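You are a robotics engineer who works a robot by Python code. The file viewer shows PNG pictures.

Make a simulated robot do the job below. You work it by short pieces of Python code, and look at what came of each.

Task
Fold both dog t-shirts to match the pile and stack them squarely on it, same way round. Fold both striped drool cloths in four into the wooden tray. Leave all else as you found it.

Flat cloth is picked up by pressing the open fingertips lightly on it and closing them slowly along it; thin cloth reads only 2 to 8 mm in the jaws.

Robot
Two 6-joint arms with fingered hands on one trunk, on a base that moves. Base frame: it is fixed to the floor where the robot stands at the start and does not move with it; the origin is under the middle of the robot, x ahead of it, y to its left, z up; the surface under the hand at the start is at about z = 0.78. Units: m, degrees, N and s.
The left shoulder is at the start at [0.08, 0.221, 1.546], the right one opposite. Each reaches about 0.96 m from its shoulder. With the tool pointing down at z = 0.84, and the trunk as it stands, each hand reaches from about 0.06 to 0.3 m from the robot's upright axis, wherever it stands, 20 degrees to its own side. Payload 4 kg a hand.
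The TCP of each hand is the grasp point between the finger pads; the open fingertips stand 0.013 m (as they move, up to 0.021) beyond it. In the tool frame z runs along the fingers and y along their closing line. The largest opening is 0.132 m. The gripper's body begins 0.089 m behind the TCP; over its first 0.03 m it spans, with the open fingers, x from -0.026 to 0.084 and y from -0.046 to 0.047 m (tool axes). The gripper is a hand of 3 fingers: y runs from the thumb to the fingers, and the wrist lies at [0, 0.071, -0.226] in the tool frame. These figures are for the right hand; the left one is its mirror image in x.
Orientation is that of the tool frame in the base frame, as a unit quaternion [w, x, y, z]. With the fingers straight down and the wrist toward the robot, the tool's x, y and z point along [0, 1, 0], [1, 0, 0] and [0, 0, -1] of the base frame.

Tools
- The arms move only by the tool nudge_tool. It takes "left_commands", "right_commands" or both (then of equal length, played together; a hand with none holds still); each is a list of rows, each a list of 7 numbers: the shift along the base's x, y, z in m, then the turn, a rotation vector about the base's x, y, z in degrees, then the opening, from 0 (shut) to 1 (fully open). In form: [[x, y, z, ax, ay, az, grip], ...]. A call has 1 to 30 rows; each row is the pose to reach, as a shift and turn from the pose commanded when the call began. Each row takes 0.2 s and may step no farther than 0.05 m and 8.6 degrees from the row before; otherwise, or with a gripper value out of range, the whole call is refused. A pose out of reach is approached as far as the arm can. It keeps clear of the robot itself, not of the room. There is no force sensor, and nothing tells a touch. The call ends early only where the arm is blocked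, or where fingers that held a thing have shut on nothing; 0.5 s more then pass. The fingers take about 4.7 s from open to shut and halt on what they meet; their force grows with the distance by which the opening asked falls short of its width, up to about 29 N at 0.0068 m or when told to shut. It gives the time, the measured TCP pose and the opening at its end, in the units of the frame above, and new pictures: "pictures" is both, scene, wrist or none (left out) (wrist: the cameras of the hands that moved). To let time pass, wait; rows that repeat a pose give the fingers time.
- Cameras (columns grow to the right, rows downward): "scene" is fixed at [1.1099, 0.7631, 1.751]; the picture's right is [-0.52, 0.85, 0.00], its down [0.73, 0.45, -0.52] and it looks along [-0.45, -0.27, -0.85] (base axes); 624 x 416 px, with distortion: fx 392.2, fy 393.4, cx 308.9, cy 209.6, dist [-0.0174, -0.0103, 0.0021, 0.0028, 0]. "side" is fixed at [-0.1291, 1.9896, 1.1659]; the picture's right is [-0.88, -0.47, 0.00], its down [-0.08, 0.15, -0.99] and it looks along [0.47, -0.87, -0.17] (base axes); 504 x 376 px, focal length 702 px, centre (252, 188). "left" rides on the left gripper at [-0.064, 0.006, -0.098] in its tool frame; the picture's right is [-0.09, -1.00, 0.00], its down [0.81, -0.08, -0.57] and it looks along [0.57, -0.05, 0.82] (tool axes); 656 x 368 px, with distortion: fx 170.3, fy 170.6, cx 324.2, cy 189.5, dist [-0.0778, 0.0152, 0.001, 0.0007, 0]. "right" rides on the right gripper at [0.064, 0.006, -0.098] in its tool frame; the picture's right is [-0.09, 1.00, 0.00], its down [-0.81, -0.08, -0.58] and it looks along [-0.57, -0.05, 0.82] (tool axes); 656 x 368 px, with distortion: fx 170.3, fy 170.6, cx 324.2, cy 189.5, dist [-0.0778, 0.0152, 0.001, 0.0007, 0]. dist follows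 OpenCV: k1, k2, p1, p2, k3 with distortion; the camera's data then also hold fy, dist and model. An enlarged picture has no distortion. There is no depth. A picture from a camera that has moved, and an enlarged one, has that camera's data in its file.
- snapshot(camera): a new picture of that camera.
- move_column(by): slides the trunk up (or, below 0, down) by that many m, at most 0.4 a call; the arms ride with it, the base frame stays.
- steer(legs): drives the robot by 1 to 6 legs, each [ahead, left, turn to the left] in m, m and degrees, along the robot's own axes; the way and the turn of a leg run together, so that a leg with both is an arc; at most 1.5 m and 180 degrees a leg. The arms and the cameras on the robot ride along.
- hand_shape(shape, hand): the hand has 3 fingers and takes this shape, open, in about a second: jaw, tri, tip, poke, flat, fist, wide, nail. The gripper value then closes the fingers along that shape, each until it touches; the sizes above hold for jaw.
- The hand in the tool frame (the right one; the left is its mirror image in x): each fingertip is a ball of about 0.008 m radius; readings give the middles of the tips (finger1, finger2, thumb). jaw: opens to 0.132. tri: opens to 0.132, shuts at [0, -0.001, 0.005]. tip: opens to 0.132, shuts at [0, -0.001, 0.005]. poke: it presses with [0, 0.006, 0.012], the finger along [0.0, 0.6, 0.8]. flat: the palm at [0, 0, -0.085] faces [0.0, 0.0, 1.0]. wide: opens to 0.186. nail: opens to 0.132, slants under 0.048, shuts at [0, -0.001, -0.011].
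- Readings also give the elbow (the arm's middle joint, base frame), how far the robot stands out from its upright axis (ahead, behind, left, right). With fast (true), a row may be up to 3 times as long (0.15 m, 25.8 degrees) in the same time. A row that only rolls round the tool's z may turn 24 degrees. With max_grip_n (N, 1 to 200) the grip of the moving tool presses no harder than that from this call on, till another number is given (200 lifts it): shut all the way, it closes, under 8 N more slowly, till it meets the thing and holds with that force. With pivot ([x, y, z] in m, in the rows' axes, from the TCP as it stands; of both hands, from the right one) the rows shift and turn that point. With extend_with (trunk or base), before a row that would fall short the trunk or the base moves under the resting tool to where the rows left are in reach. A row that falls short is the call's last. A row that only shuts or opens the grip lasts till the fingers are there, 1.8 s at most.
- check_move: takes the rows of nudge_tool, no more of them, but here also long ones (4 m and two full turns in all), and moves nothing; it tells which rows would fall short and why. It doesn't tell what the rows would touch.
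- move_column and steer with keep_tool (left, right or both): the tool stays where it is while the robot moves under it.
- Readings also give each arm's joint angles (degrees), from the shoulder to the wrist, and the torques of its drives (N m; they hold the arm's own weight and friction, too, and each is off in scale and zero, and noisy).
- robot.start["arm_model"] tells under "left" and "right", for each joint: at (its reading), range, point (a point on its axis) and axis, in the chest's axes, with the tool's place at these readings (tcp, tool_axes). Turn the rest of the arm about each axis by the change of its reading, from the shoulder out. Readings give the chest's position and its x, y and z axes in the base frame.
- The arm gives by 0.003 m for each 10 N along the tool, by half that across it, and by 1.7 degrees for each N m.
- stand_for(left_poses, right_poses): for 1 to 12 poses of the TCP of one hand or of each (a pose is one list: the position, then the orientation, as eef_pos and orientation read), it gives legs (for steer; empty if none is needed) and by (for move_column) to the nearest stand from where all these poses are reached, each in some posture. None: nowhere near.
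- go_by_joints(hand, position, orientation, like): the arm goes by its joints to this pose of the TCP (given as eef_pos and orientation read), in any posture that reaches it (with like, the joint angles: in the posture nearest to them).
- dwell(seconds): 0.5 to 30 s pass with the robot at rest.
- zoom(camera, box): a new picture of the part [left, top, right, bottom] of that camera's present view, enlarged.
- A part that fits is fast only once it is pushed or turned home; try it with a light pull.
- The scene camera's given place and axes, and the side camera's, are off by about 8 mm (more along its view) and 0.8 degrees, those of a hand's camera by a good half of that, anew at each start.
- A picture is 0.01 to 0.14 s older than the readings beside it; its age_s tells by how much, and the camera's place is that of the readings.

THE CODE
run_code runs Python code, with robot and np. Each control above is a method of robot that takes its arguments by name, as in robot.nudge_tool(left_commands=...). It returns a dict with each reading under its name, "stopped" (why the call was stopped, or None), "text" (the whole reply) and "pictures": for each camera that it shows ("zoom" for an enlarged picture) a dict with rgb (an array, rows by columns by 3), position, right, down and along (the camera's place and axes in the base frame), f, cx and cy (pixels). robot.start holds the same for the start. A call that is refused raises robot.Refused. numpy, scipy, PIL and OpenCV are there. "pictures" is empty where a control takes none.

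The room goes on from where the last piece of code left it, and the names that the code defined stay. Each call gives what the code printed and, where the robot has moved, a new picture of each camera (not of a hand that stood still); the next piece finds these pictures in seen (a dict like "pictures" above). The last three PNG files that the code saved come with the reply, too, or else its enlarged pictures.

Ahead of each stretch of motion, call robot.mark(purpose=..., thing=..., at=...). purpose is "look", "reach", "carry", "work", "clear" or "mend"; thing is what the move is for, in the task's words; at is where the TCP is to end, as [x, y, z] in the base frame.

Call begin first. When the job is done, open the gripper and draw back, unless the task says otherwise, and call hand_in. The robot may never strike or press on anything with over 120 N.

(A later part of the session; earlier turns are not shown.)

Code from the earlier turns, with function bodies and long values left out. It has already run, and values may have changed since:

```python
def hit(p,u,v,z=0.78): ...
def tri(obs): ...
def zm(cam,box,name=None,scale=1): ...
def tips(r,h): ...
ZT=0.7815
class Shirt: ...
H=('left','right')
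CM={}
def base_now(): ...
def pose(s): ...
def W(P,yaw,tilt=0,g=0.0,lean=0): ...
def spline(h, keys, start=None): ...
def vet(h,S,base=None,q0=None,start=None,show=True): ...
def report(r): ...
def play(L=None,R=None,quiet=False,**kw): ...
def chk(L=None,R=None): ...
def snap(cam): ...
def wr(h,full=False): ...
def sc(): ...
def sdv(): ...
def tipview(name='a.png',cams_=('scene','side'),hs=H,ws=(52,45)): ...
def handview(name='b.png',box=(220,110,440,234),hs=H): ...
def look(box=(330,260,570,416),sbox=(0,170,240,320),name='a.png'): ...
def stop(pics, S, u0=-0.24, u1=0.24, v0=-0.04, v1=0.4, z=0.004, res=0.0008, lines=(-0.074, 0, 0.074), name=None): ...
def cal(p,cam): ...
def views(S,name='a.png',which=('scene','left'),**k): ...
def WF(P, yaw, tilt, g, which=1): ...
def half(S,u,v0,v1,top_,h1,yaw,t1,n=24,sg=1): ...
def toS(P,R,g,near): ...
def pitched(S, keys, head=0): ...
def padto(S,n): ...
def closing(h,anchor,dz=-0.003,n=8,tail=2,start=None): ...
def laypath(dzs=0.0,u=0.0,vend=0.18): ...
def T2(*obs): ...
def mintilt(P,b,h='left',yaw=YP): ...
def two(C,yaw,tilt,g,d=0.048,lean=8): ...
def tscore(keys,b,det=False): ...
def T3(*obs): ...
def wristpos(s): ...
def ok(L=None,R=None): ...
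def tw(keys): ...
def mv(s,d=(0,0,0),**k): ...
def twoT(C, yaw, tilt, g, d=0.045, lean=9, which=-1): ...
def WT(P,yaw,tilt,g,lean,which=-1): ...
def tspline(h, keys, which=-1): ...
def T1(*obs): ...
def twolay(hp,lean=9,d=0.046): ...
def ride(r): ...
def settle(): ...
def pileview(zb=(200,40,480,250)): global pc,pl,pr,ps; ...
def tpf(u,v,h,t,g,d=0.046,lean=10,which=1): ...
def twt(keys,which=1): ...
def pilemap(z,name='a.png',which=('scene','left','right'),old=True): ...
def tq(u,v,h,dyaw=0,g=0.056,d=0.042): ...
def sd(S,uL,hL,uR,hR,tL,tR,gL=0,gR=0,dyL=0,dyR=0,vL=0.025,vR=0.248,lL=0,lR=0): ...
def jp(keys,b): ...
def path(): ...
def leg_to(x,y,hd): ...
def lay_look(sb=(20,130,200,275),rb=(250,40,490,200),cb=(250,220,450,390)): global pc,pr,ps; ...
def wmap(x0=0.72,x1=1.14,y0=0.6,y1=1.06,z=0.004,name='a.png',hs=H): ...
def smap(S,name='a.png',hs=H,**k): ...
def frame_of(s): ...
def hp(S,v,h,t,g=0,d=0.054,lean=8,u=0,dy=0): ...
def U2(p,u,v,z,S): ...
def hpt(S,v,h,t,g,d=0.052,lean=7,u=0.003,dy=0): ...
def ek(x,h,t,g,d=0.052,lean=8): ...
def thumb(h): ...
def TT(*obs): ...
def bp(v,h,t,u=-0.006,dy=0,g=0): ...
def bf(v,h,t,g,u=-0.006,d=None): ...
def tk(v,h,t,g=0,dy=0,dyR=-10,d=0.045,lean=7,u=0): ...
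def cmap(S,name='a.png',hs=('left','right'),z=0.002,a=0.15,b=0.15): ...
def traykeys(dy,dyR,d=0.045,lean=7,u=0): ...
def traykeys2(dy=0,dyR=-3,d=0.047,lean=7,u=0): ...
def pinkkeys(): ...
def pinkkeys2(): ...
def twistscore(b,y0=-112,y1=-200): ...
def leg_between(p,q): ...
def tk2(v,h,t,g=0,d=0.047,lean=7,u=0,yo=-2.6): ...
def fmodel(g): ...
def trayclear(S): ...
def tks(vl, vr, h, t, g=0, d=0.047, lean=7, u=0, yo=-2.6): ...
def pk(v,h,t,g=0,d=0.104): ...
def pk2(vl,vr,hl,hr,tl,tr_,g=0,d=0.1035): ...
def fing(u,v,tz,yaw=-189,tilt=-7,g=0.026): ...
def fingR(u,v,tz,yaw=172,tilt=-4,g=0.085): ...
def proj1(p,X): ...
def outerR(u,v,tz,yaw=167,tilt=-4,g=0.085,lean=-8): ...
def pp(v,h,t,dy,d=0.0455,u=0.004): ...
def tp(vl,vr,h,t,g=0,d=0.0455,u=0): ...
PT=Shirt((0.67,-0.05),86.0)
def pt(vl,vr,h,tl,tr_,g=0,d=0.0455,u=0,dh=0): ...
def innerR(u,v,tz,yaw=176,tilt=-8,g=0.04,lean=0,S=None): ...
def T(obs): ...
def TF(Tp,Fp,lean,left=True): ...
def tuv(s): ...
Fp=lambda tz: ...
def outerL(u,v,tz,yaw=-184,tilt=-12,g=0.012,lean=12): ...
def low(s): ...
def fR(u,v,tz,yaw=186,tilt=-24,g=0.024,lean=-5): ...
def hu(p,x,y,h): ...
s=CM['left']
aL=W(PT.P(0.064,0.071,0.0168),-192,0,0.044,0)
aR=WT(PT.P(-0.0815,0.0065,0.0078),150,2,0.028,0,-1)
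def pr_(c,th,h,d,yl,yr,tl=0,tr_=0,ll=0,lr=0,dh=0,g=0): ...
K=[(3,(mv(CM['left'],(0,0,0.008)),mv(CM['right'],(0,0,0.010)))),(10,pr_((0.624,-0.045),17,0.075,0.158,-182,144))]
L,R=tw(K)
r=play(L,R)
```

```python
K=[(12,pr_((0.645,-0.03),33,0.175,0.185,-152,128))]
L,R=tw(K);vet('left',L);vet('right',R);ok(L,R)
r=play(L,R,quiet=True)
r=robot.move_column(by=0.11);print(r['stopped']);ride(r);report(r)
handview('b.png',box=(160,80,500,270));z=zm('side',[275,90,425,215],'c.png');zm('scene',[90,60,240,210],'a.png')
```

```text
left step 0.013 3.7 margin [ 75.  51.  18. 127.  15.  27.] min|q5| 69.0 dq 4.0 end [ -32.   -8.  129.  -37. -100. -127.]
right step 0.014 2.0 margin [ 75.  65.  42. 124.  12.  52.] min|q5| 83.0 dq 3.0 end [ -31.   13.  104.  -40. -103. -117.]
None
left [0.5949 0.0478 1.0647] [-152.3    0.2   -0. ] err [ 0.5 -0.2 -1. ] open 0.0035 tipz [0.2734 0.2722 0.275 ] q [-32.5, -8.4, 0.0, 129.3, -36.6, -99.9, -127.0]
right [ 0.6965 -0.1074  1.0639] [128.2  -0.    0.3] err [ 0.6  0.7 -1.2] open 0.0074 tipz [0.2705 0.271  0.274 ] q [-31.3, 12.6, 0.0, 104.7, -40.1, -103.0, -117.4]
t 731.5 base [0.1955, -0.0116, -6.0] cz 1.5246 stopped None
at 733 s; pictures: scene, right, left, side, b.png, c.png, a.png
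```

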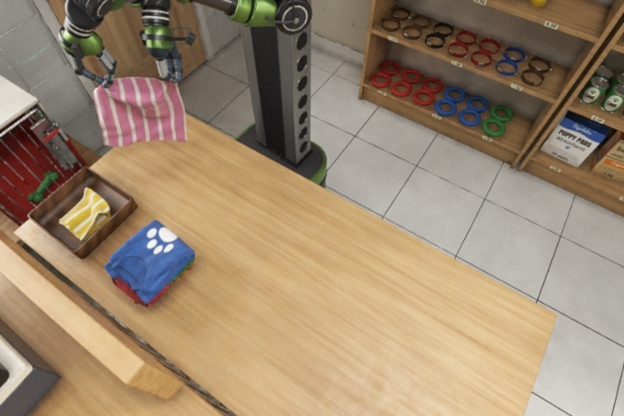

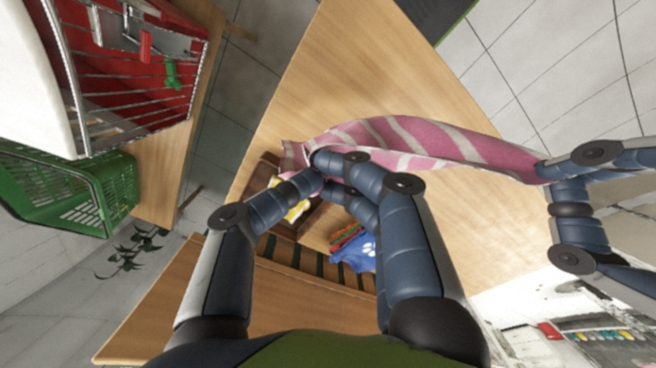

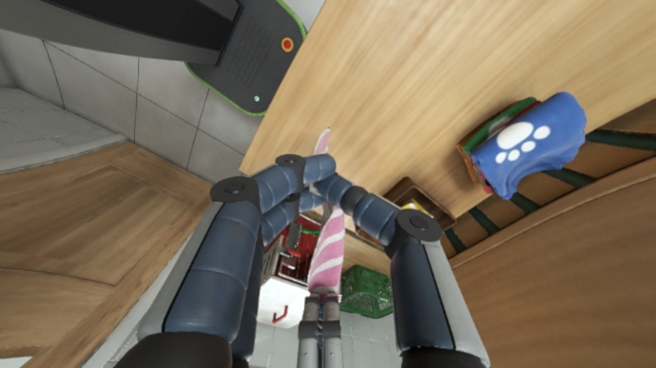

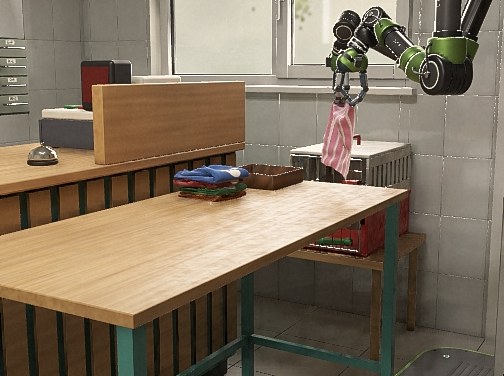

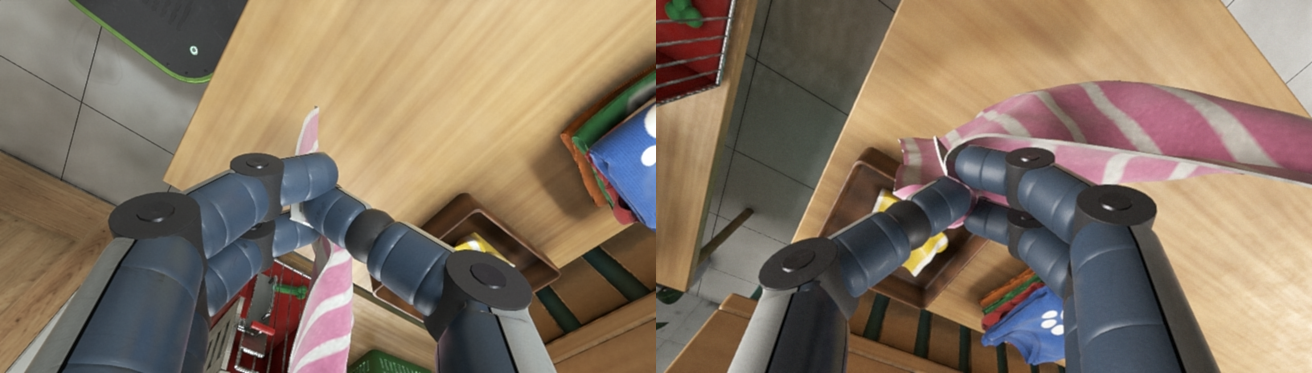

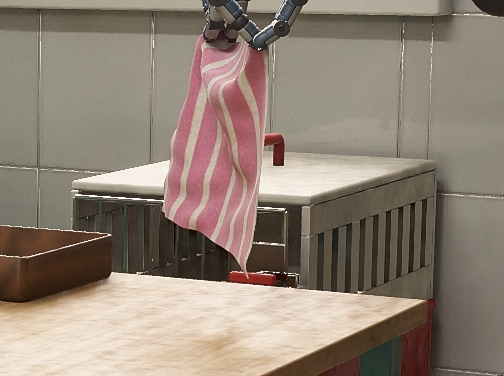

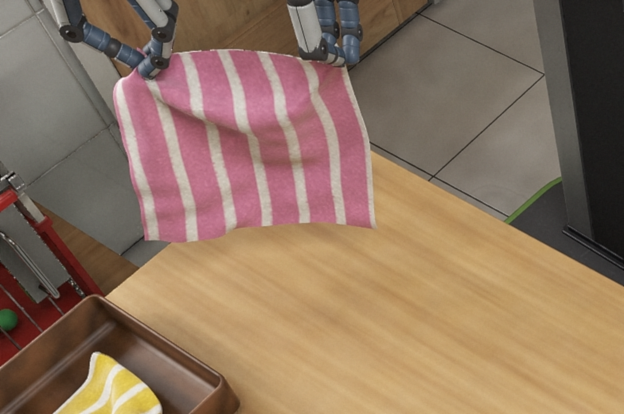

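```python
pa=zm('scene',[85,65,205,165],'a.png');pc=zm('side',[295,95,385,190],'c.png');print(pa['rgb'].shape,pc['rgb'].shape)
```

```text
(414, 624, 3) (376, 504, 3)
at 734 s; pictures: a.png, c.png
```

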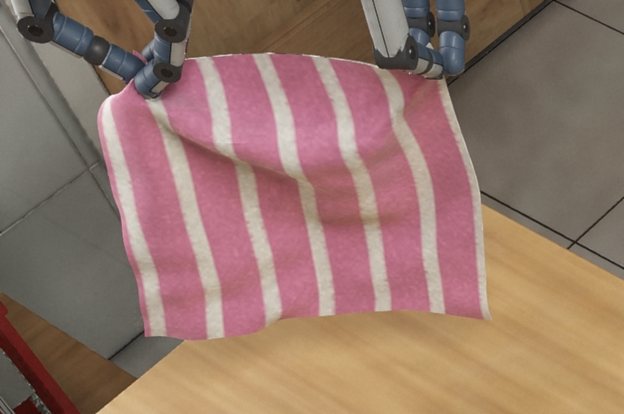

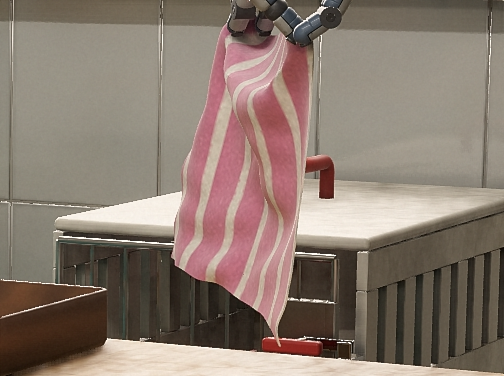

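```python
def TB(obs):
    X,e=tri(obs);return np.r_[X[:2],X[2]-ZT].round(4),np.round(e,4)
A_=cal(pa,'scene');C_=cal(pc,'side')
for nm,a,c in (('R corner',(145,336),(172,262)),('s1',(156,336),(180,267)),('s2',(215,338),(210,280)),('s3',(273,321),(238,294)),('s4',(326,315),(256,307)),('s5',(382,311),(268,320)),('L corner',(492,320),(280,346))):
    print(nm,TB([(A_,*a),(C_,*c)]))
print(CM)
```

```text
R corner (array([ 0.7753, -0.1466,  0.0791]), array([0., 0.]))
s1 (array([ 0.7684, -0.1455,  0.0747]), array([0.0011, 0.0011]))
s2 (array([ 0.7374, -0.1235,  0.0645]), array([0.0073, 0.0073]))
s3 (array([ 0.7023, -0.102 ,  0.0592]), array([0.0053, 0.0053]))
s4 (array([ 0.6757, -0.076 ,  0.0543]), array([0.0045, 0.0045]))
s5 (array([ 0.6512, -0.0435,  0.0513]), array([0.0024, 0.0024]))
L corner (array([0.6122, 0.0293, 0.0449]), array([0.0012, 0.0012]))
{'left': array([ 5.94420889e-01,  4.79770275e-02,  1.06570000e+00, -1.52000000e+02,
        0.00000000e+00,  0.00000000e+00,  0.00000000e+00]), 'right': array([ 6.95879111e-01, -1.08077028e-01,  1.06510000e+00,  1.28000000e+02,
        0.00000000e+00,  0.00000000e+00,  0.00000000e+00])}
at 734 s; pictures: none, as the robot has not moved
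```

```python
TH=33;E=np.array([np.cos(np.radians(TH)),np.sin(np.radians(TH))]);N=np.array([-E[1],E[0]]);C1=np.array([0.626,0.002])
def sl(sl_,sr,hl,hr,tl=0,tr_=0,n=0,d=0.188,yl=-150,yr=126,ll=0,lr=0,g=0):
    return W(np.r_[C1+E*sl_+N*(n+d/2),ZT+hl],yl,tl,g,ll),W(np.r_[C1+E*sr+N*(n-d/2),ZT+hr],yr,tr_,g,lr)
K=[(10,sl(-0.050,-0.062,0.252,0.226)),(13,sl(-0.038,-0.046,0.238,0.212)),(24,sl(0.025,0.028,0.220,0.195))]
L,R=tw(K);vet('left',L);vet('right',R);ok(L,R)
robot.mark(purpose='work',thing='pink drool cloth: first fold',at=np.r_[C1+N*0.094,ZT+0.02].tolist())
r=play(L,R)
SL=Shirt(tuple(C1+E*0.05-N*0.016),TH+90)
handview('b.png',box=(160,80,500,270));z=zm('side',[275,105,405,215],'c.png');zm('scene',[95,80,235,200],'a.png')
```

```text
left step 0.01 0.3 margin [ 67.  48.  15. 125.  15.  45.] min|q5| 87.0 dq 2.0 end [ -25.  -15.  124.  -34.  -87. -124.]
right step 0.013 0.3 margin [ 71.  67.  38. 123.  12.  55.] min|q5| 95.0 dq 2.0 end [ -36.   14.   87.  -40.  -95. -102.]
left [0.5961 0.0946 1.0014] [-1.503e+02 -1.000e-01 -1.000e-01] err [ 0.3  0.1 -0.1] open 0.0035 tipz [0.2101 0.2089 0.2117] q [-25.1, -15.6, 0.0, 124.4, -34.3, -87.0, -124.1]
right [ 0.7011 -0.0605  0.9763] [1.261e+02 1.000e-01 2.000e-01] err [ 0.4  1.1 -0.2] open 0.0072 tipz [0.1829 0.1835 0.1864] q [-36.3, 13.9, 0.0, 88.0, -40.0, -95.5, -102.2]
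t 739.0 base [0.1955, -0.0116, -6.0] cz 1.5247 stopped None
at 739 s; pictures: scene, right, left, side, b.png, c.png, a.png
```

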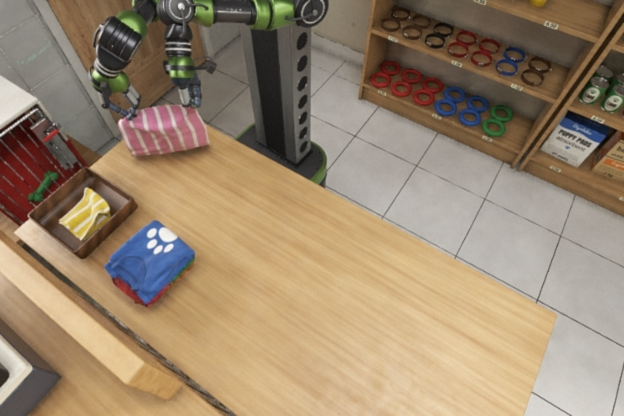

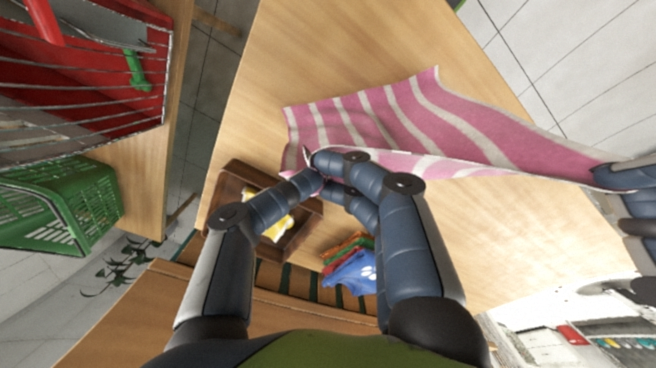

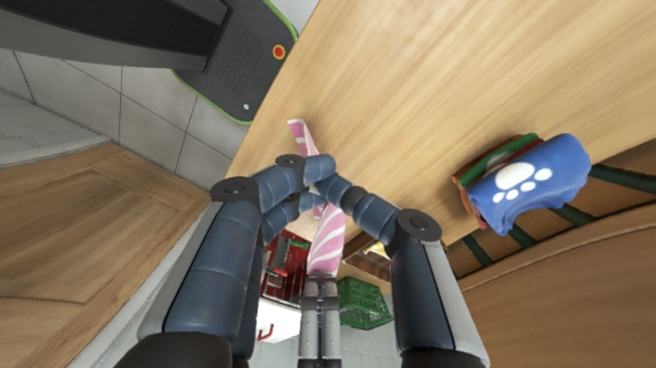

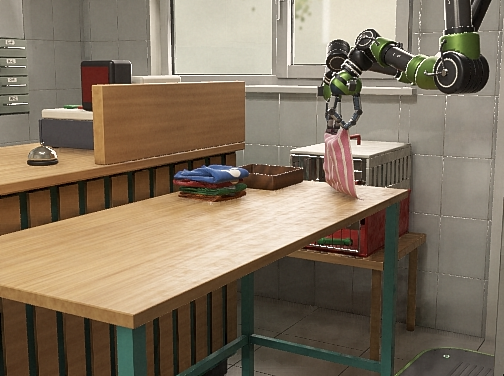

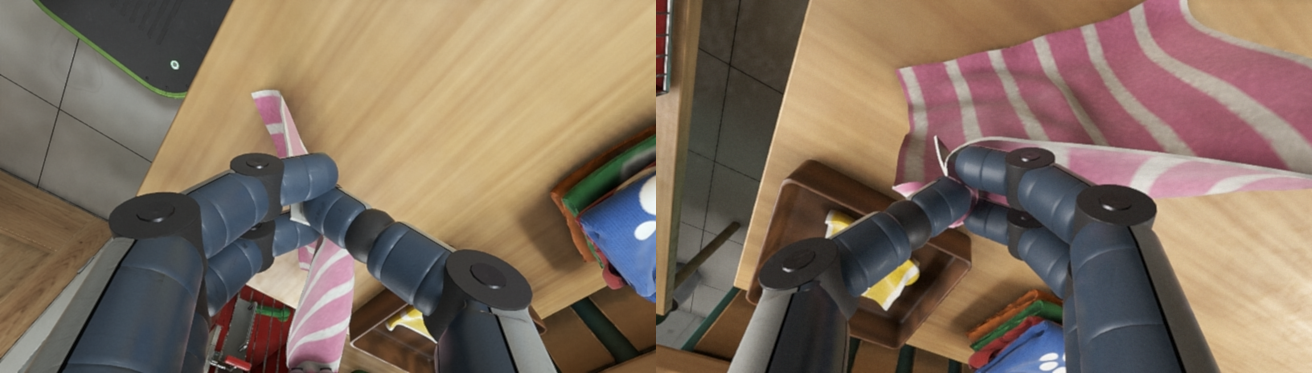

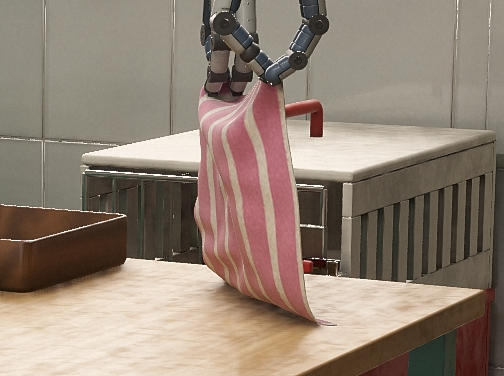

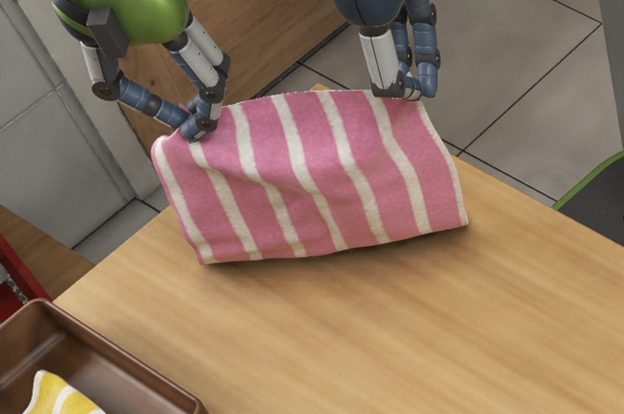

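```python
def sn(X): d=np.array(X[:2])-C1;return np.round([d@E,d@N],4)
pr0=zm('right',[160,80,500,270]);pr1=robot.snapshot(camera='right')['pictures']['right'];pl0=zm('left',[160,80,500,270])
print(sn(hit(cal(pr0,'right'),242,68,ZT+0.001)),sn(hit(cal(pl0,'left'),252,92,ZT+0.001)))
K=[(7,sl(0.062,0.067,0.185,0.160)),(15,sl(0.105,0.112,0.141,0.117))]
L,R=tw(K);vet('left',L);vet('right',R);ok(L,R)
r=play(L,R)
SL=Shirt(tuple(C1),TH+90)
print(SL.uv(np.r_[C1+E*0.1,ZT]),SL.uv(np.r_[C1+N*0.1,ZT]))
cmap(SL,'a.png',hs=('scene','left','right'),a=0.17,b=0.15);z=zm('side',[275,125,395,215],'c.png');handview('b.png',box=(160,40,500,230))
```

```text
[ 0.012  -0.1544] [-0.0383  0.0807]
left step 0.01 0.0 margin [ 82.  51.  23. 130.  28.  44.] min|q5| 69.0 dq 2.0 end [ -12.  -10.  106.  -31.  -69. -128.]
right step 0.01 0.0 margin [ 70.  80.  47. 123.  20.  70.] min|q5| 78.0 dq 4.0 end [-37.  31.  49. -41. -78. -87.]
left [0.6634 0.1383 0.9227] [-1.503e+02 -1.000e-01 -1.000e-01] err [0.5 0.3 0.2] open 0.0035 tipz [0.1314 0.1302 0.133 ] q [-11.9, -10.2, 0.0, 106.6, -30.5, -69.6, -128.4]
right [ 0.771  -0.0152  0.8986] [126.1  -0.4  -0. ] err [-0.1  0.6  0.1] open 0.0072 tipz [0.1051 0.1058 0.1087] q [-36.9, 29.8, 0.0, 50.7, -41.1, -79.4, -87.7]
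t 743.2 base [0.1955, -0.0116, -6.0] cz 1.5247 stopped None
[-2.13466547e-17 -1.00000000e-01] [1.00000000e-01 3.85204913e-17]
at 743 s; pictures: scene, right, left, side, a.png, c.png, b.png
```

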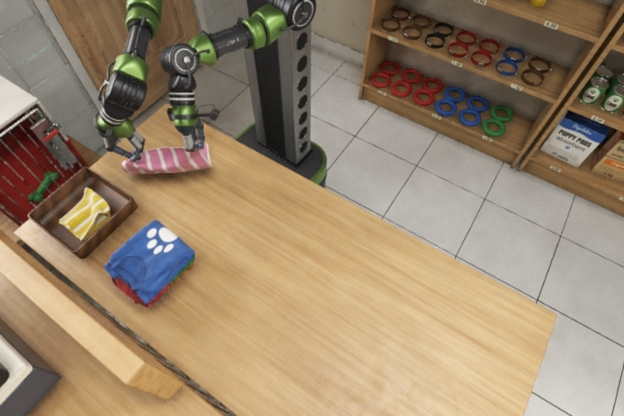

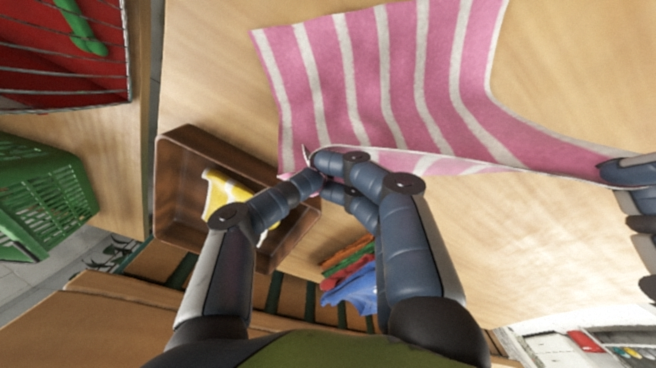

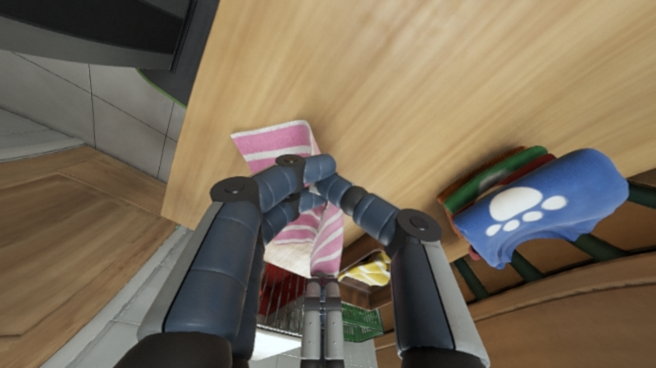

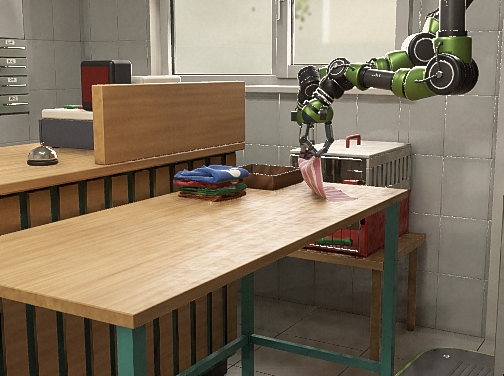

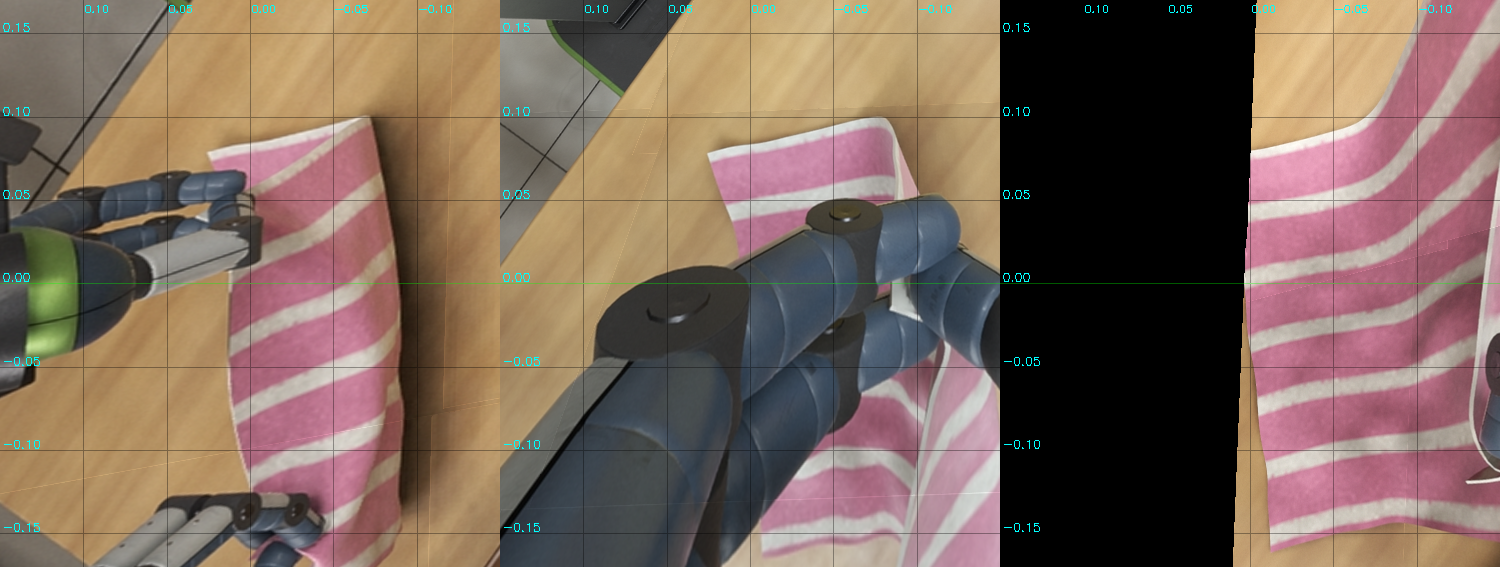

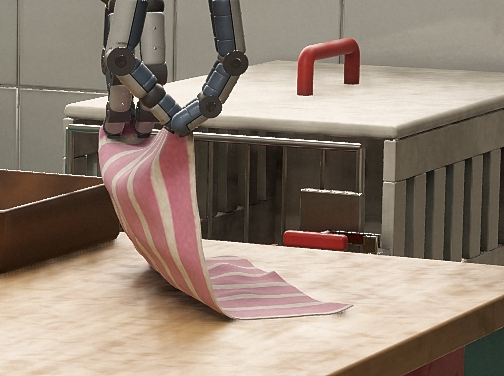

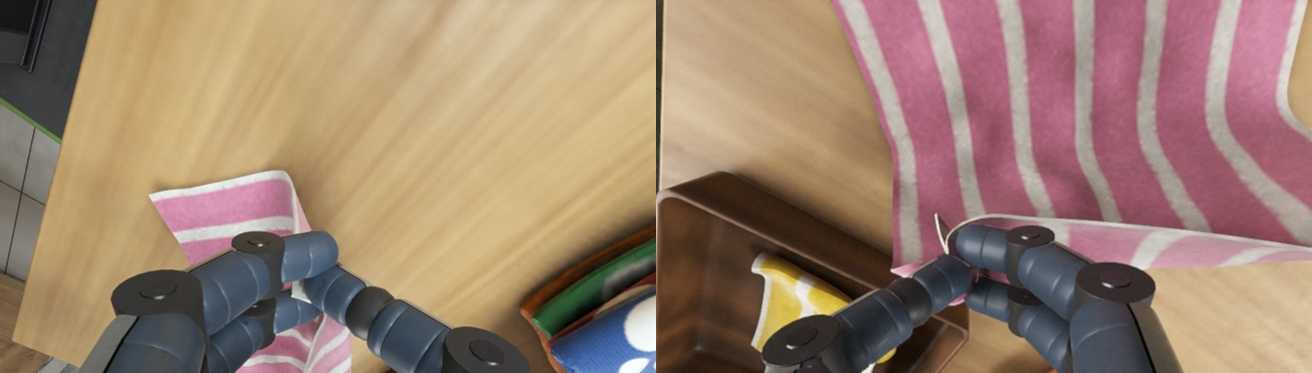

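```python
cL=SL.P(0.078,0.025)[:2];cR=SL.P(-0.159,-0.011)[:2]
N2=(cL-cR)/np.linalg.norm(cL-cR);E2=np.array([N2[1],-N2[0]]);TH2=np.degrees(np.arctan2(E2[1],E2[0]));print(TH2,np.linalg.norm(cL-cR))
def s2(el,er,hl,hr,tl=0,tr_=0,nl=-0.011,nr=0.045,yl=-142,yr=128,g=0):
    return W(np.r_[cL+E2*el+N2*nl,ZT+hl],yl,tl,g,0),W(np.r_[cR+E2*er+N2*nr,ZT+hr],yr,tr_,g,0)
K=[(4,s2(0.122,0.122,0.127,0.103,nl=-0.006,nr=0.048,yl=-147,yr=127)),(10,s2(0.085,0.095,0.112,0.092,tl=-7,nl=-0.009,nr=0.046,yl=-144)),(16,s2(0.047,0.062,0.078,0.066,tl=-16)),(22,s2(0.016,0.033,0.042,0.036,tl=-22))]
L,R=tw(K);vet('left',L);vet('right',R);print(low(L[-1]),low(R[-1]));ok(L,R)
r=play(L,R)
S2=Shirt(tuple((cL+cR)/2+E2*0.06),TH2+90)
cmap(S2,'a.png',hs=('scene','left','right'),a=0.16,b=0.12);z=zm('side',[285,145,385,220],'c.png');handview('b.png',box=(180,70,480,240))
```

```text
41.63713141507076 0.23971858501167573
left step 0.01 1.7 margin [ 58.  53.  41. 101.  31.  44.] min|q5| 69.0 dq 4.0 end [-49. -10.  81. -63. -84. -72.]
right step 0.009 0.3 margin [ 70.  86.  37. 121.  37.  85.] min|q5| 70.0 dq 4.0 end [-34.  20.  51. -43. -70. -85.]
0.0236 0.022
left [0.5821 0.0563 0.8235] [-142.2  -21.9   -0.2] err [0.3 0.1 0. ] open 0.0034 tipz [0.0311 0.0292 0.0346] q [-49.2, -9.9, 0.0, 81.9, -62.3, -84.4, -72.8]
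right [ 0.7161 -0.0699  0.8179] [ 1.281e+02 -4.000e-01  1.000e-01] err [-0.5 -0.1  0.4] open 0.0072 tipz [0.0244 0.025  0.028 ] q [-34.6, 19.4, 0.0, 53.0, -42.7, -70.5, -85.5]
t 748.0 base [0.1955, -0.0116, -6.0] cz 1.5247 stopped None
at 748 s; pictures: scene, right, left, side, a.png, c.png, b.png
```

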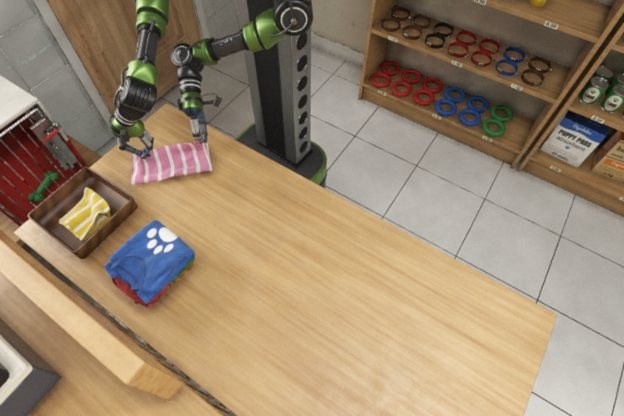

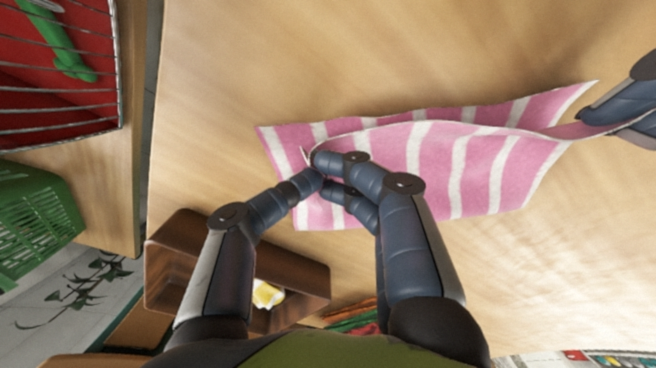

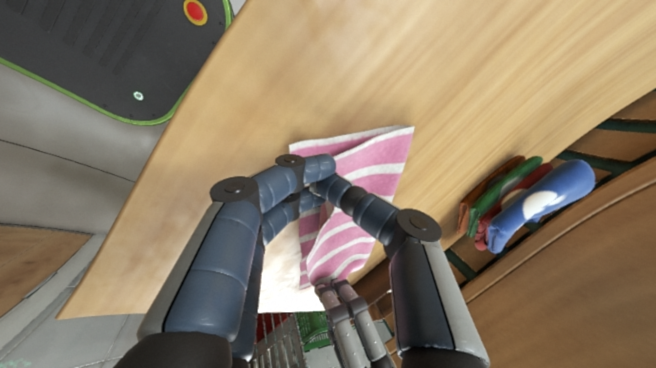

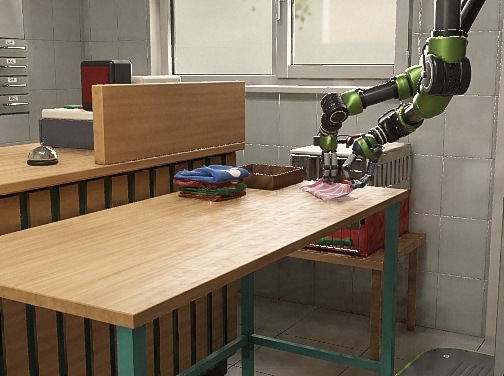

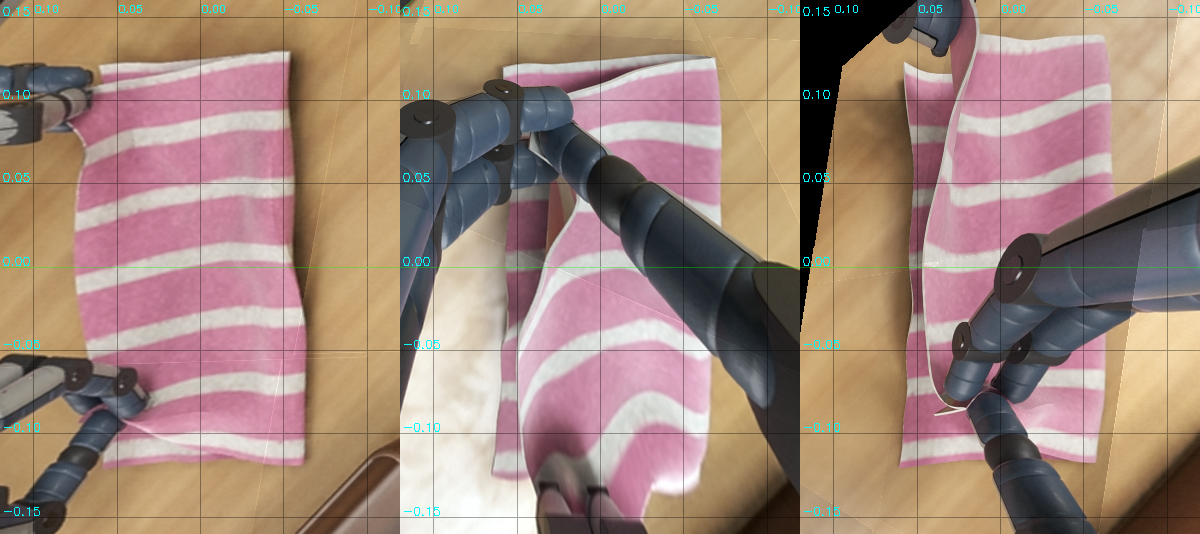

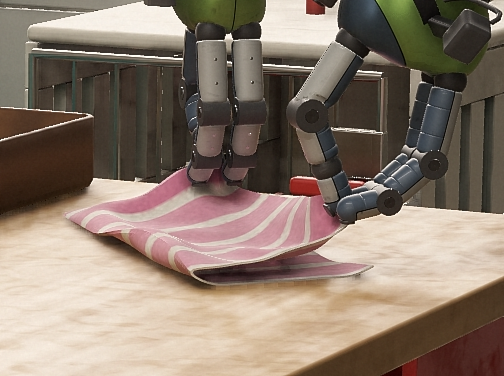

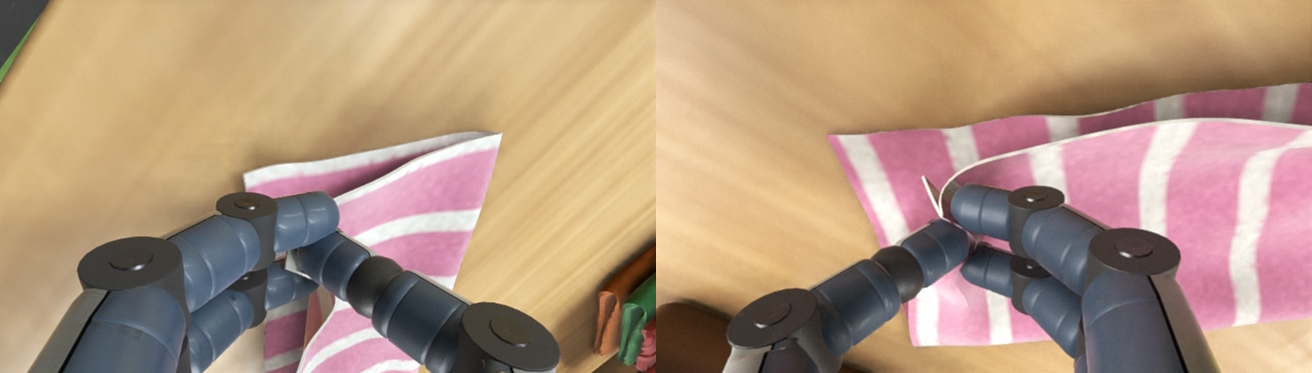

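```python
K=[(6,s2(0.004,0.023,0.025,0.019,tl=-20,nl=-0.010,nr=0.044))]
L,R=tw(K)
sL=L[-1];sR=R[-1]
L2=spline('left',[(7,mv(sL,np.r_[-E2*0.002,0.004],g=0.028,tilt=-18)),(13,mv(sL,np.r_[-E2*0.012,0.04],g=0.032,tilt=-10))],start=sL)
yv=pose(sR)[1][:,1]
R2=spline('right',[(7,mv(sR,-yv*0.012+[0,0,0.001],g=0.032)),(13,mv(sR,-yv*0.014+[0,0,0.04],g=0.036))],start=sR)
print([low(s) for s in L2],[low(s) for s in R2[:8]])
vet('left',np.vstack([L,L2]));vet('right',np.vstack([R,R2]));ok(np.vstack([L,L2]),np.vstack([R,R2]))
r=play(L,R,quiet=True)
handview('b.png',box=(180,70,480,240))
robot.mark(purpose='clear',thing='pink drool cloth',at=L2[-1][:3].tolist())
r=play(L2,R2)
cmap(S2,'a.png',hs=('scene','left','right'),a=0.16,b=0.12);z=zm('side',[285,145,385,220],'c.png')
```

```text
[np.float64(0.0073), np.float64(0.0073), np.float64(0.0072), np.float64(0.0072), np.float64(0.0072), np.float64(0.0075), np.float64(0.0083), np.float64(0.0119), np.float64(0.0192), np.float64(0.0283), np.float64(0.0373), np.float64(0.0441), np.float64(0.0468)] [np.float64(0.005), np.float64(0.0051), np.float64(0.0052), np.float64(0.0053), np.float64(0.0055), np.float64(0.0057), np.float64(0.006), np.float64(0.0091)]
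left step 0.009 1.9 margin [ 57.  53.  54. 101.  31.  89.] min|q5| 83.0 dq 3.0 end [-45. -13.  93. -51. -83. -83.]
right step 0.009 0.0 margin [ 73.  83.  46. 120.  42.  81.] min|q5| 66.0 dq 3.0 end [-32.  17.  60. -41. -73. -91.]
left [0.5634 0.0407 0.8463] [-1.421e+02 -9.900e+00 -1.000e-01] err [ 0.2 -0.3 -0.2] open 0.029 tipz [0.047  0.0465 0.0564] q [-45.9, -12.5, 0.0, 93.1, -50.4, -83.8, -82.9]
right [ 0.7179 -0.0886  0.8408] [ 1.281e+02 -4.000e-01  1.000e-01] err [-0.5 -0.4  0.3] open 0.0346 tipz [0.0445 0.0459 0.0469] q [-32.5, 16.2, 0.0, 61.8, -41.5, -73.3, -91.0]
t 752.7 base [0.1955, -0.0116, -6.0] cz 1.5247 stopped None
at 753 s; pictures: scene, right, left, side, b.png, a.png, c.png
```

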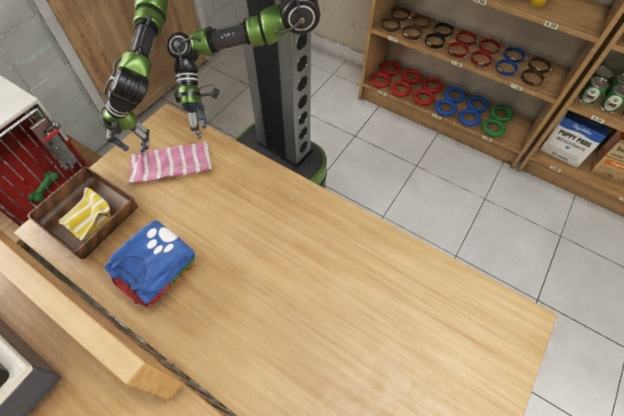

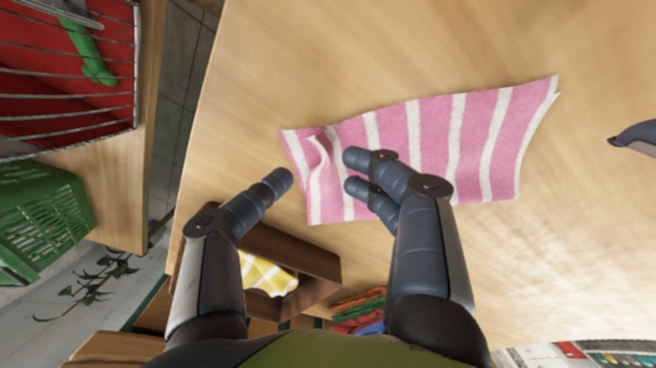

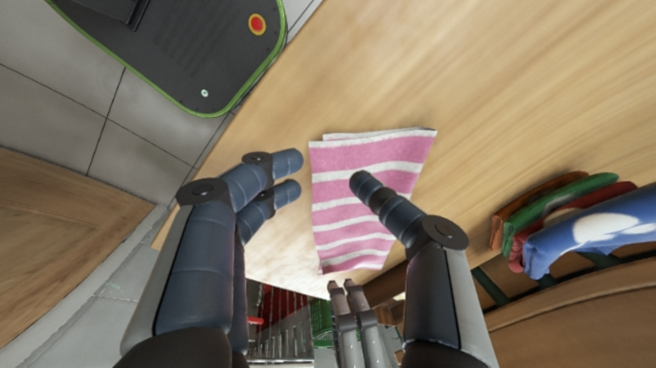

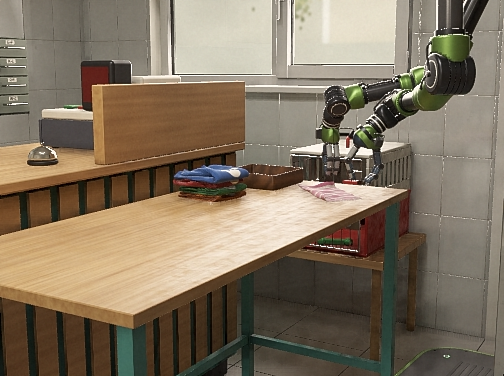

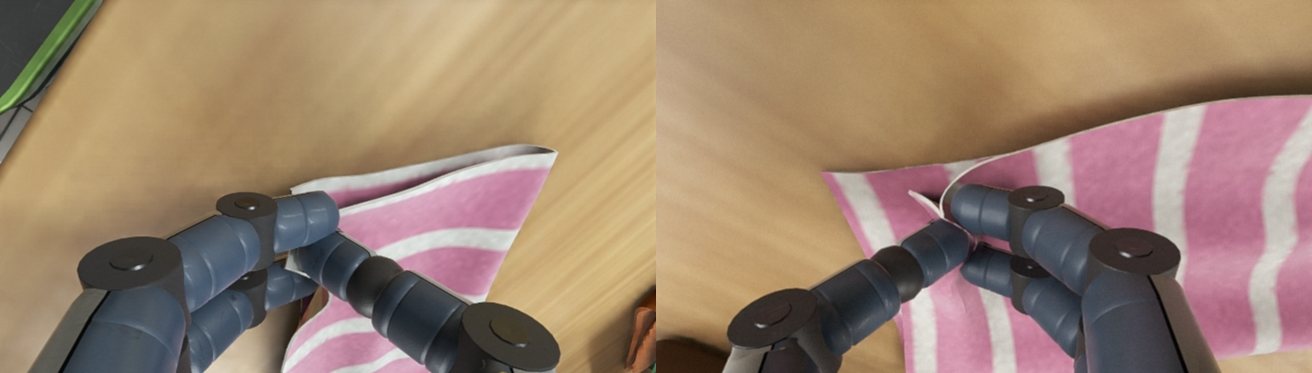

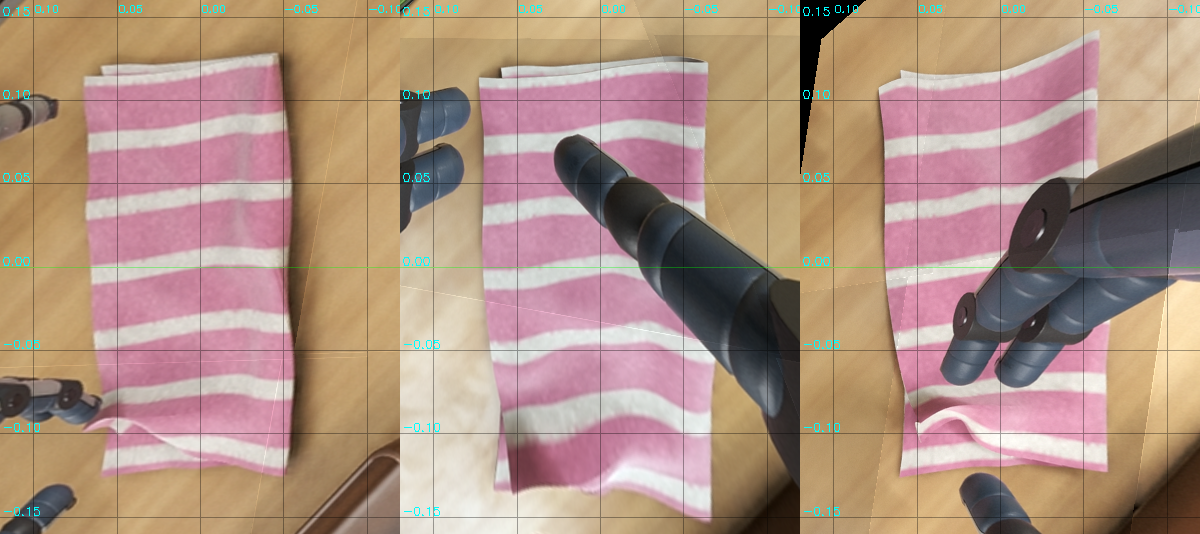

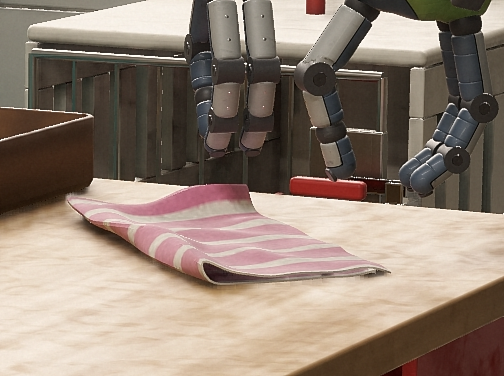

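```python
pb=zm('right',[265,112,365,232],'a.png');pa=zm('scene',[120,145,170,190],'b.png');pc=zm('side',[293,168,343,205],'c.png')
```

```text
at 753 s; pictures: a.png, b.png, c.png
```

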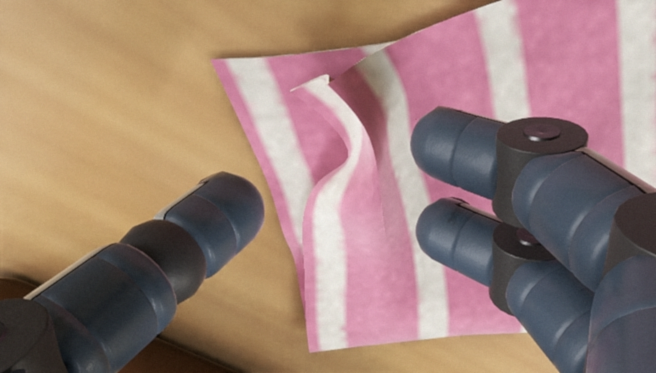

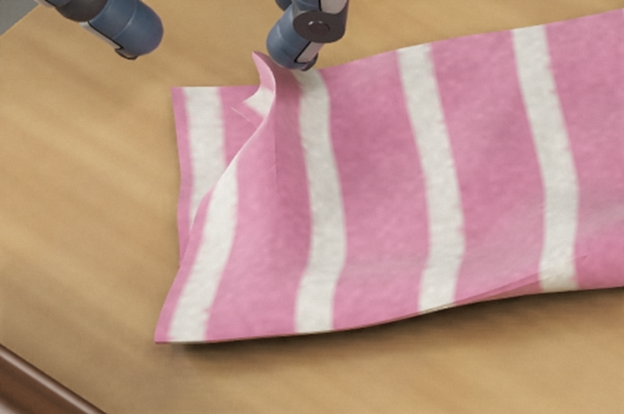

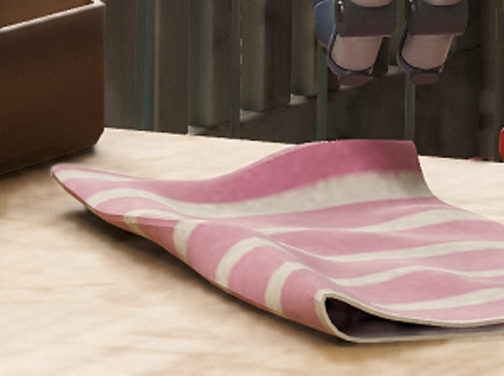

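```python
Cs=S2.P(-0.001,0.014);print(Cs)
hT=0.0138
aR=W([Cs[0],Cs[1],ZT+hT],TH2+90,1.0,0.092,0);print(tuv(aR))
R=spline('right',[(11,mv(aR,(0,0,0.026))),(16,aR)])
bR=W([0.675,-0.035,ZT+hT],174,1.0,0.092,0)
R2=spline('right',[(1,aR),(14,bR)],start=aR)
L=spline('left',[(3,mv(CM['left'],(0,0.012,0.012))),(14,W([0.64,0.16,ZT+0.075],-172,0,0.034,6))])
L=padto(L,len(R)+len(R2))
vet('left',L);vet('right',np.vstack([R,R2]));ok(L,np.vstack([R,R2]))
robot.mark(purpose='reach',thing='pink drool cloth',at=aR[:3].tolist())
r=play(L[:16],R)
robot.mark(purpose='work',thing='pink drool cloth: turn the strip for the second fold',at=bR[:3].tolist())
r=play(None,R2)
S3=Shirt((0.675,-0.022),84)
cmap(S3,'a.png',hs=('scene','left','right'),a=0.11,b=0.16);z=zm('side',[285,145,385,220],'c.png')
```

```text
[ 0.67723051 -0.00596311  0.7815    ]
[array([0.074 , 0.0433, 0.0018]), array([0.0912, 0.0265, 0.0018]), array([ 0.0064, -0.043 ,  0.0008])]
left step 0.017 4.4 margin [ 62.  46.  45. 113.  31.  10.] min|q5| 43.0 dq 12.0 end [   1.  -16.  100.   -6.  -44. -162.]
right step 0.013 4.9 margin [ 64.  76.  43. 121.  41.  47.] min|q5| 44.0 dq 5.0 end [ -37.   10.   63.  -33.  -44. -125.]
left [0.6403 0.1598 0.856 ] [-172.1    0.     5.9] err [ 0.3 -0.2 -0.5] open 0.0307 tipz [0.0593 0.0623 0.0615] q [0.3, -16.3, 0.0, 100.4, -6.2, -44.0, -161.4]
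right [ 0.6769 -0.0054  0.7961] [1.315e+02 9.000e-01 1.000e-01] err [-0.3  0.6  0.8] open 0.093 tipz [0.0015 0.0015 0.0015] q [-43.0, 21.2, 0.0, 46.4, -42.0, -70.0, -78.8]
t 756.5 base [0.1955, -0.0115, -6.0] cz 1.5247 stopped None
left [0.6404 0.1596 0.8564] [-172.1    0.     5.9] err [ 0.4 -0.4 -0.1] open 0.0307 tipz [0.0597 0.0627 0.0619] q [0.3, -16.3, 0.0, 100.5, -6.2, -44.1, -161.4]
right [ 0.6746 -0.0344  0.796 ] [ 1.738e+02  1.000e+00 -1.000e-01] err [-0.4  0.6  0.7] open 0.0938 tipz [0.0014 0.0016 0.0014] q [-37.0, 9.1, 0.0, 63.8, -32.6, -44.8, -125.2]
t 760.2 base [0.1955, -0.0116, -6.1] cz 1.5247 stopped None
at 760 s; pictures: scene, right, left, side, a.png, c.png
```

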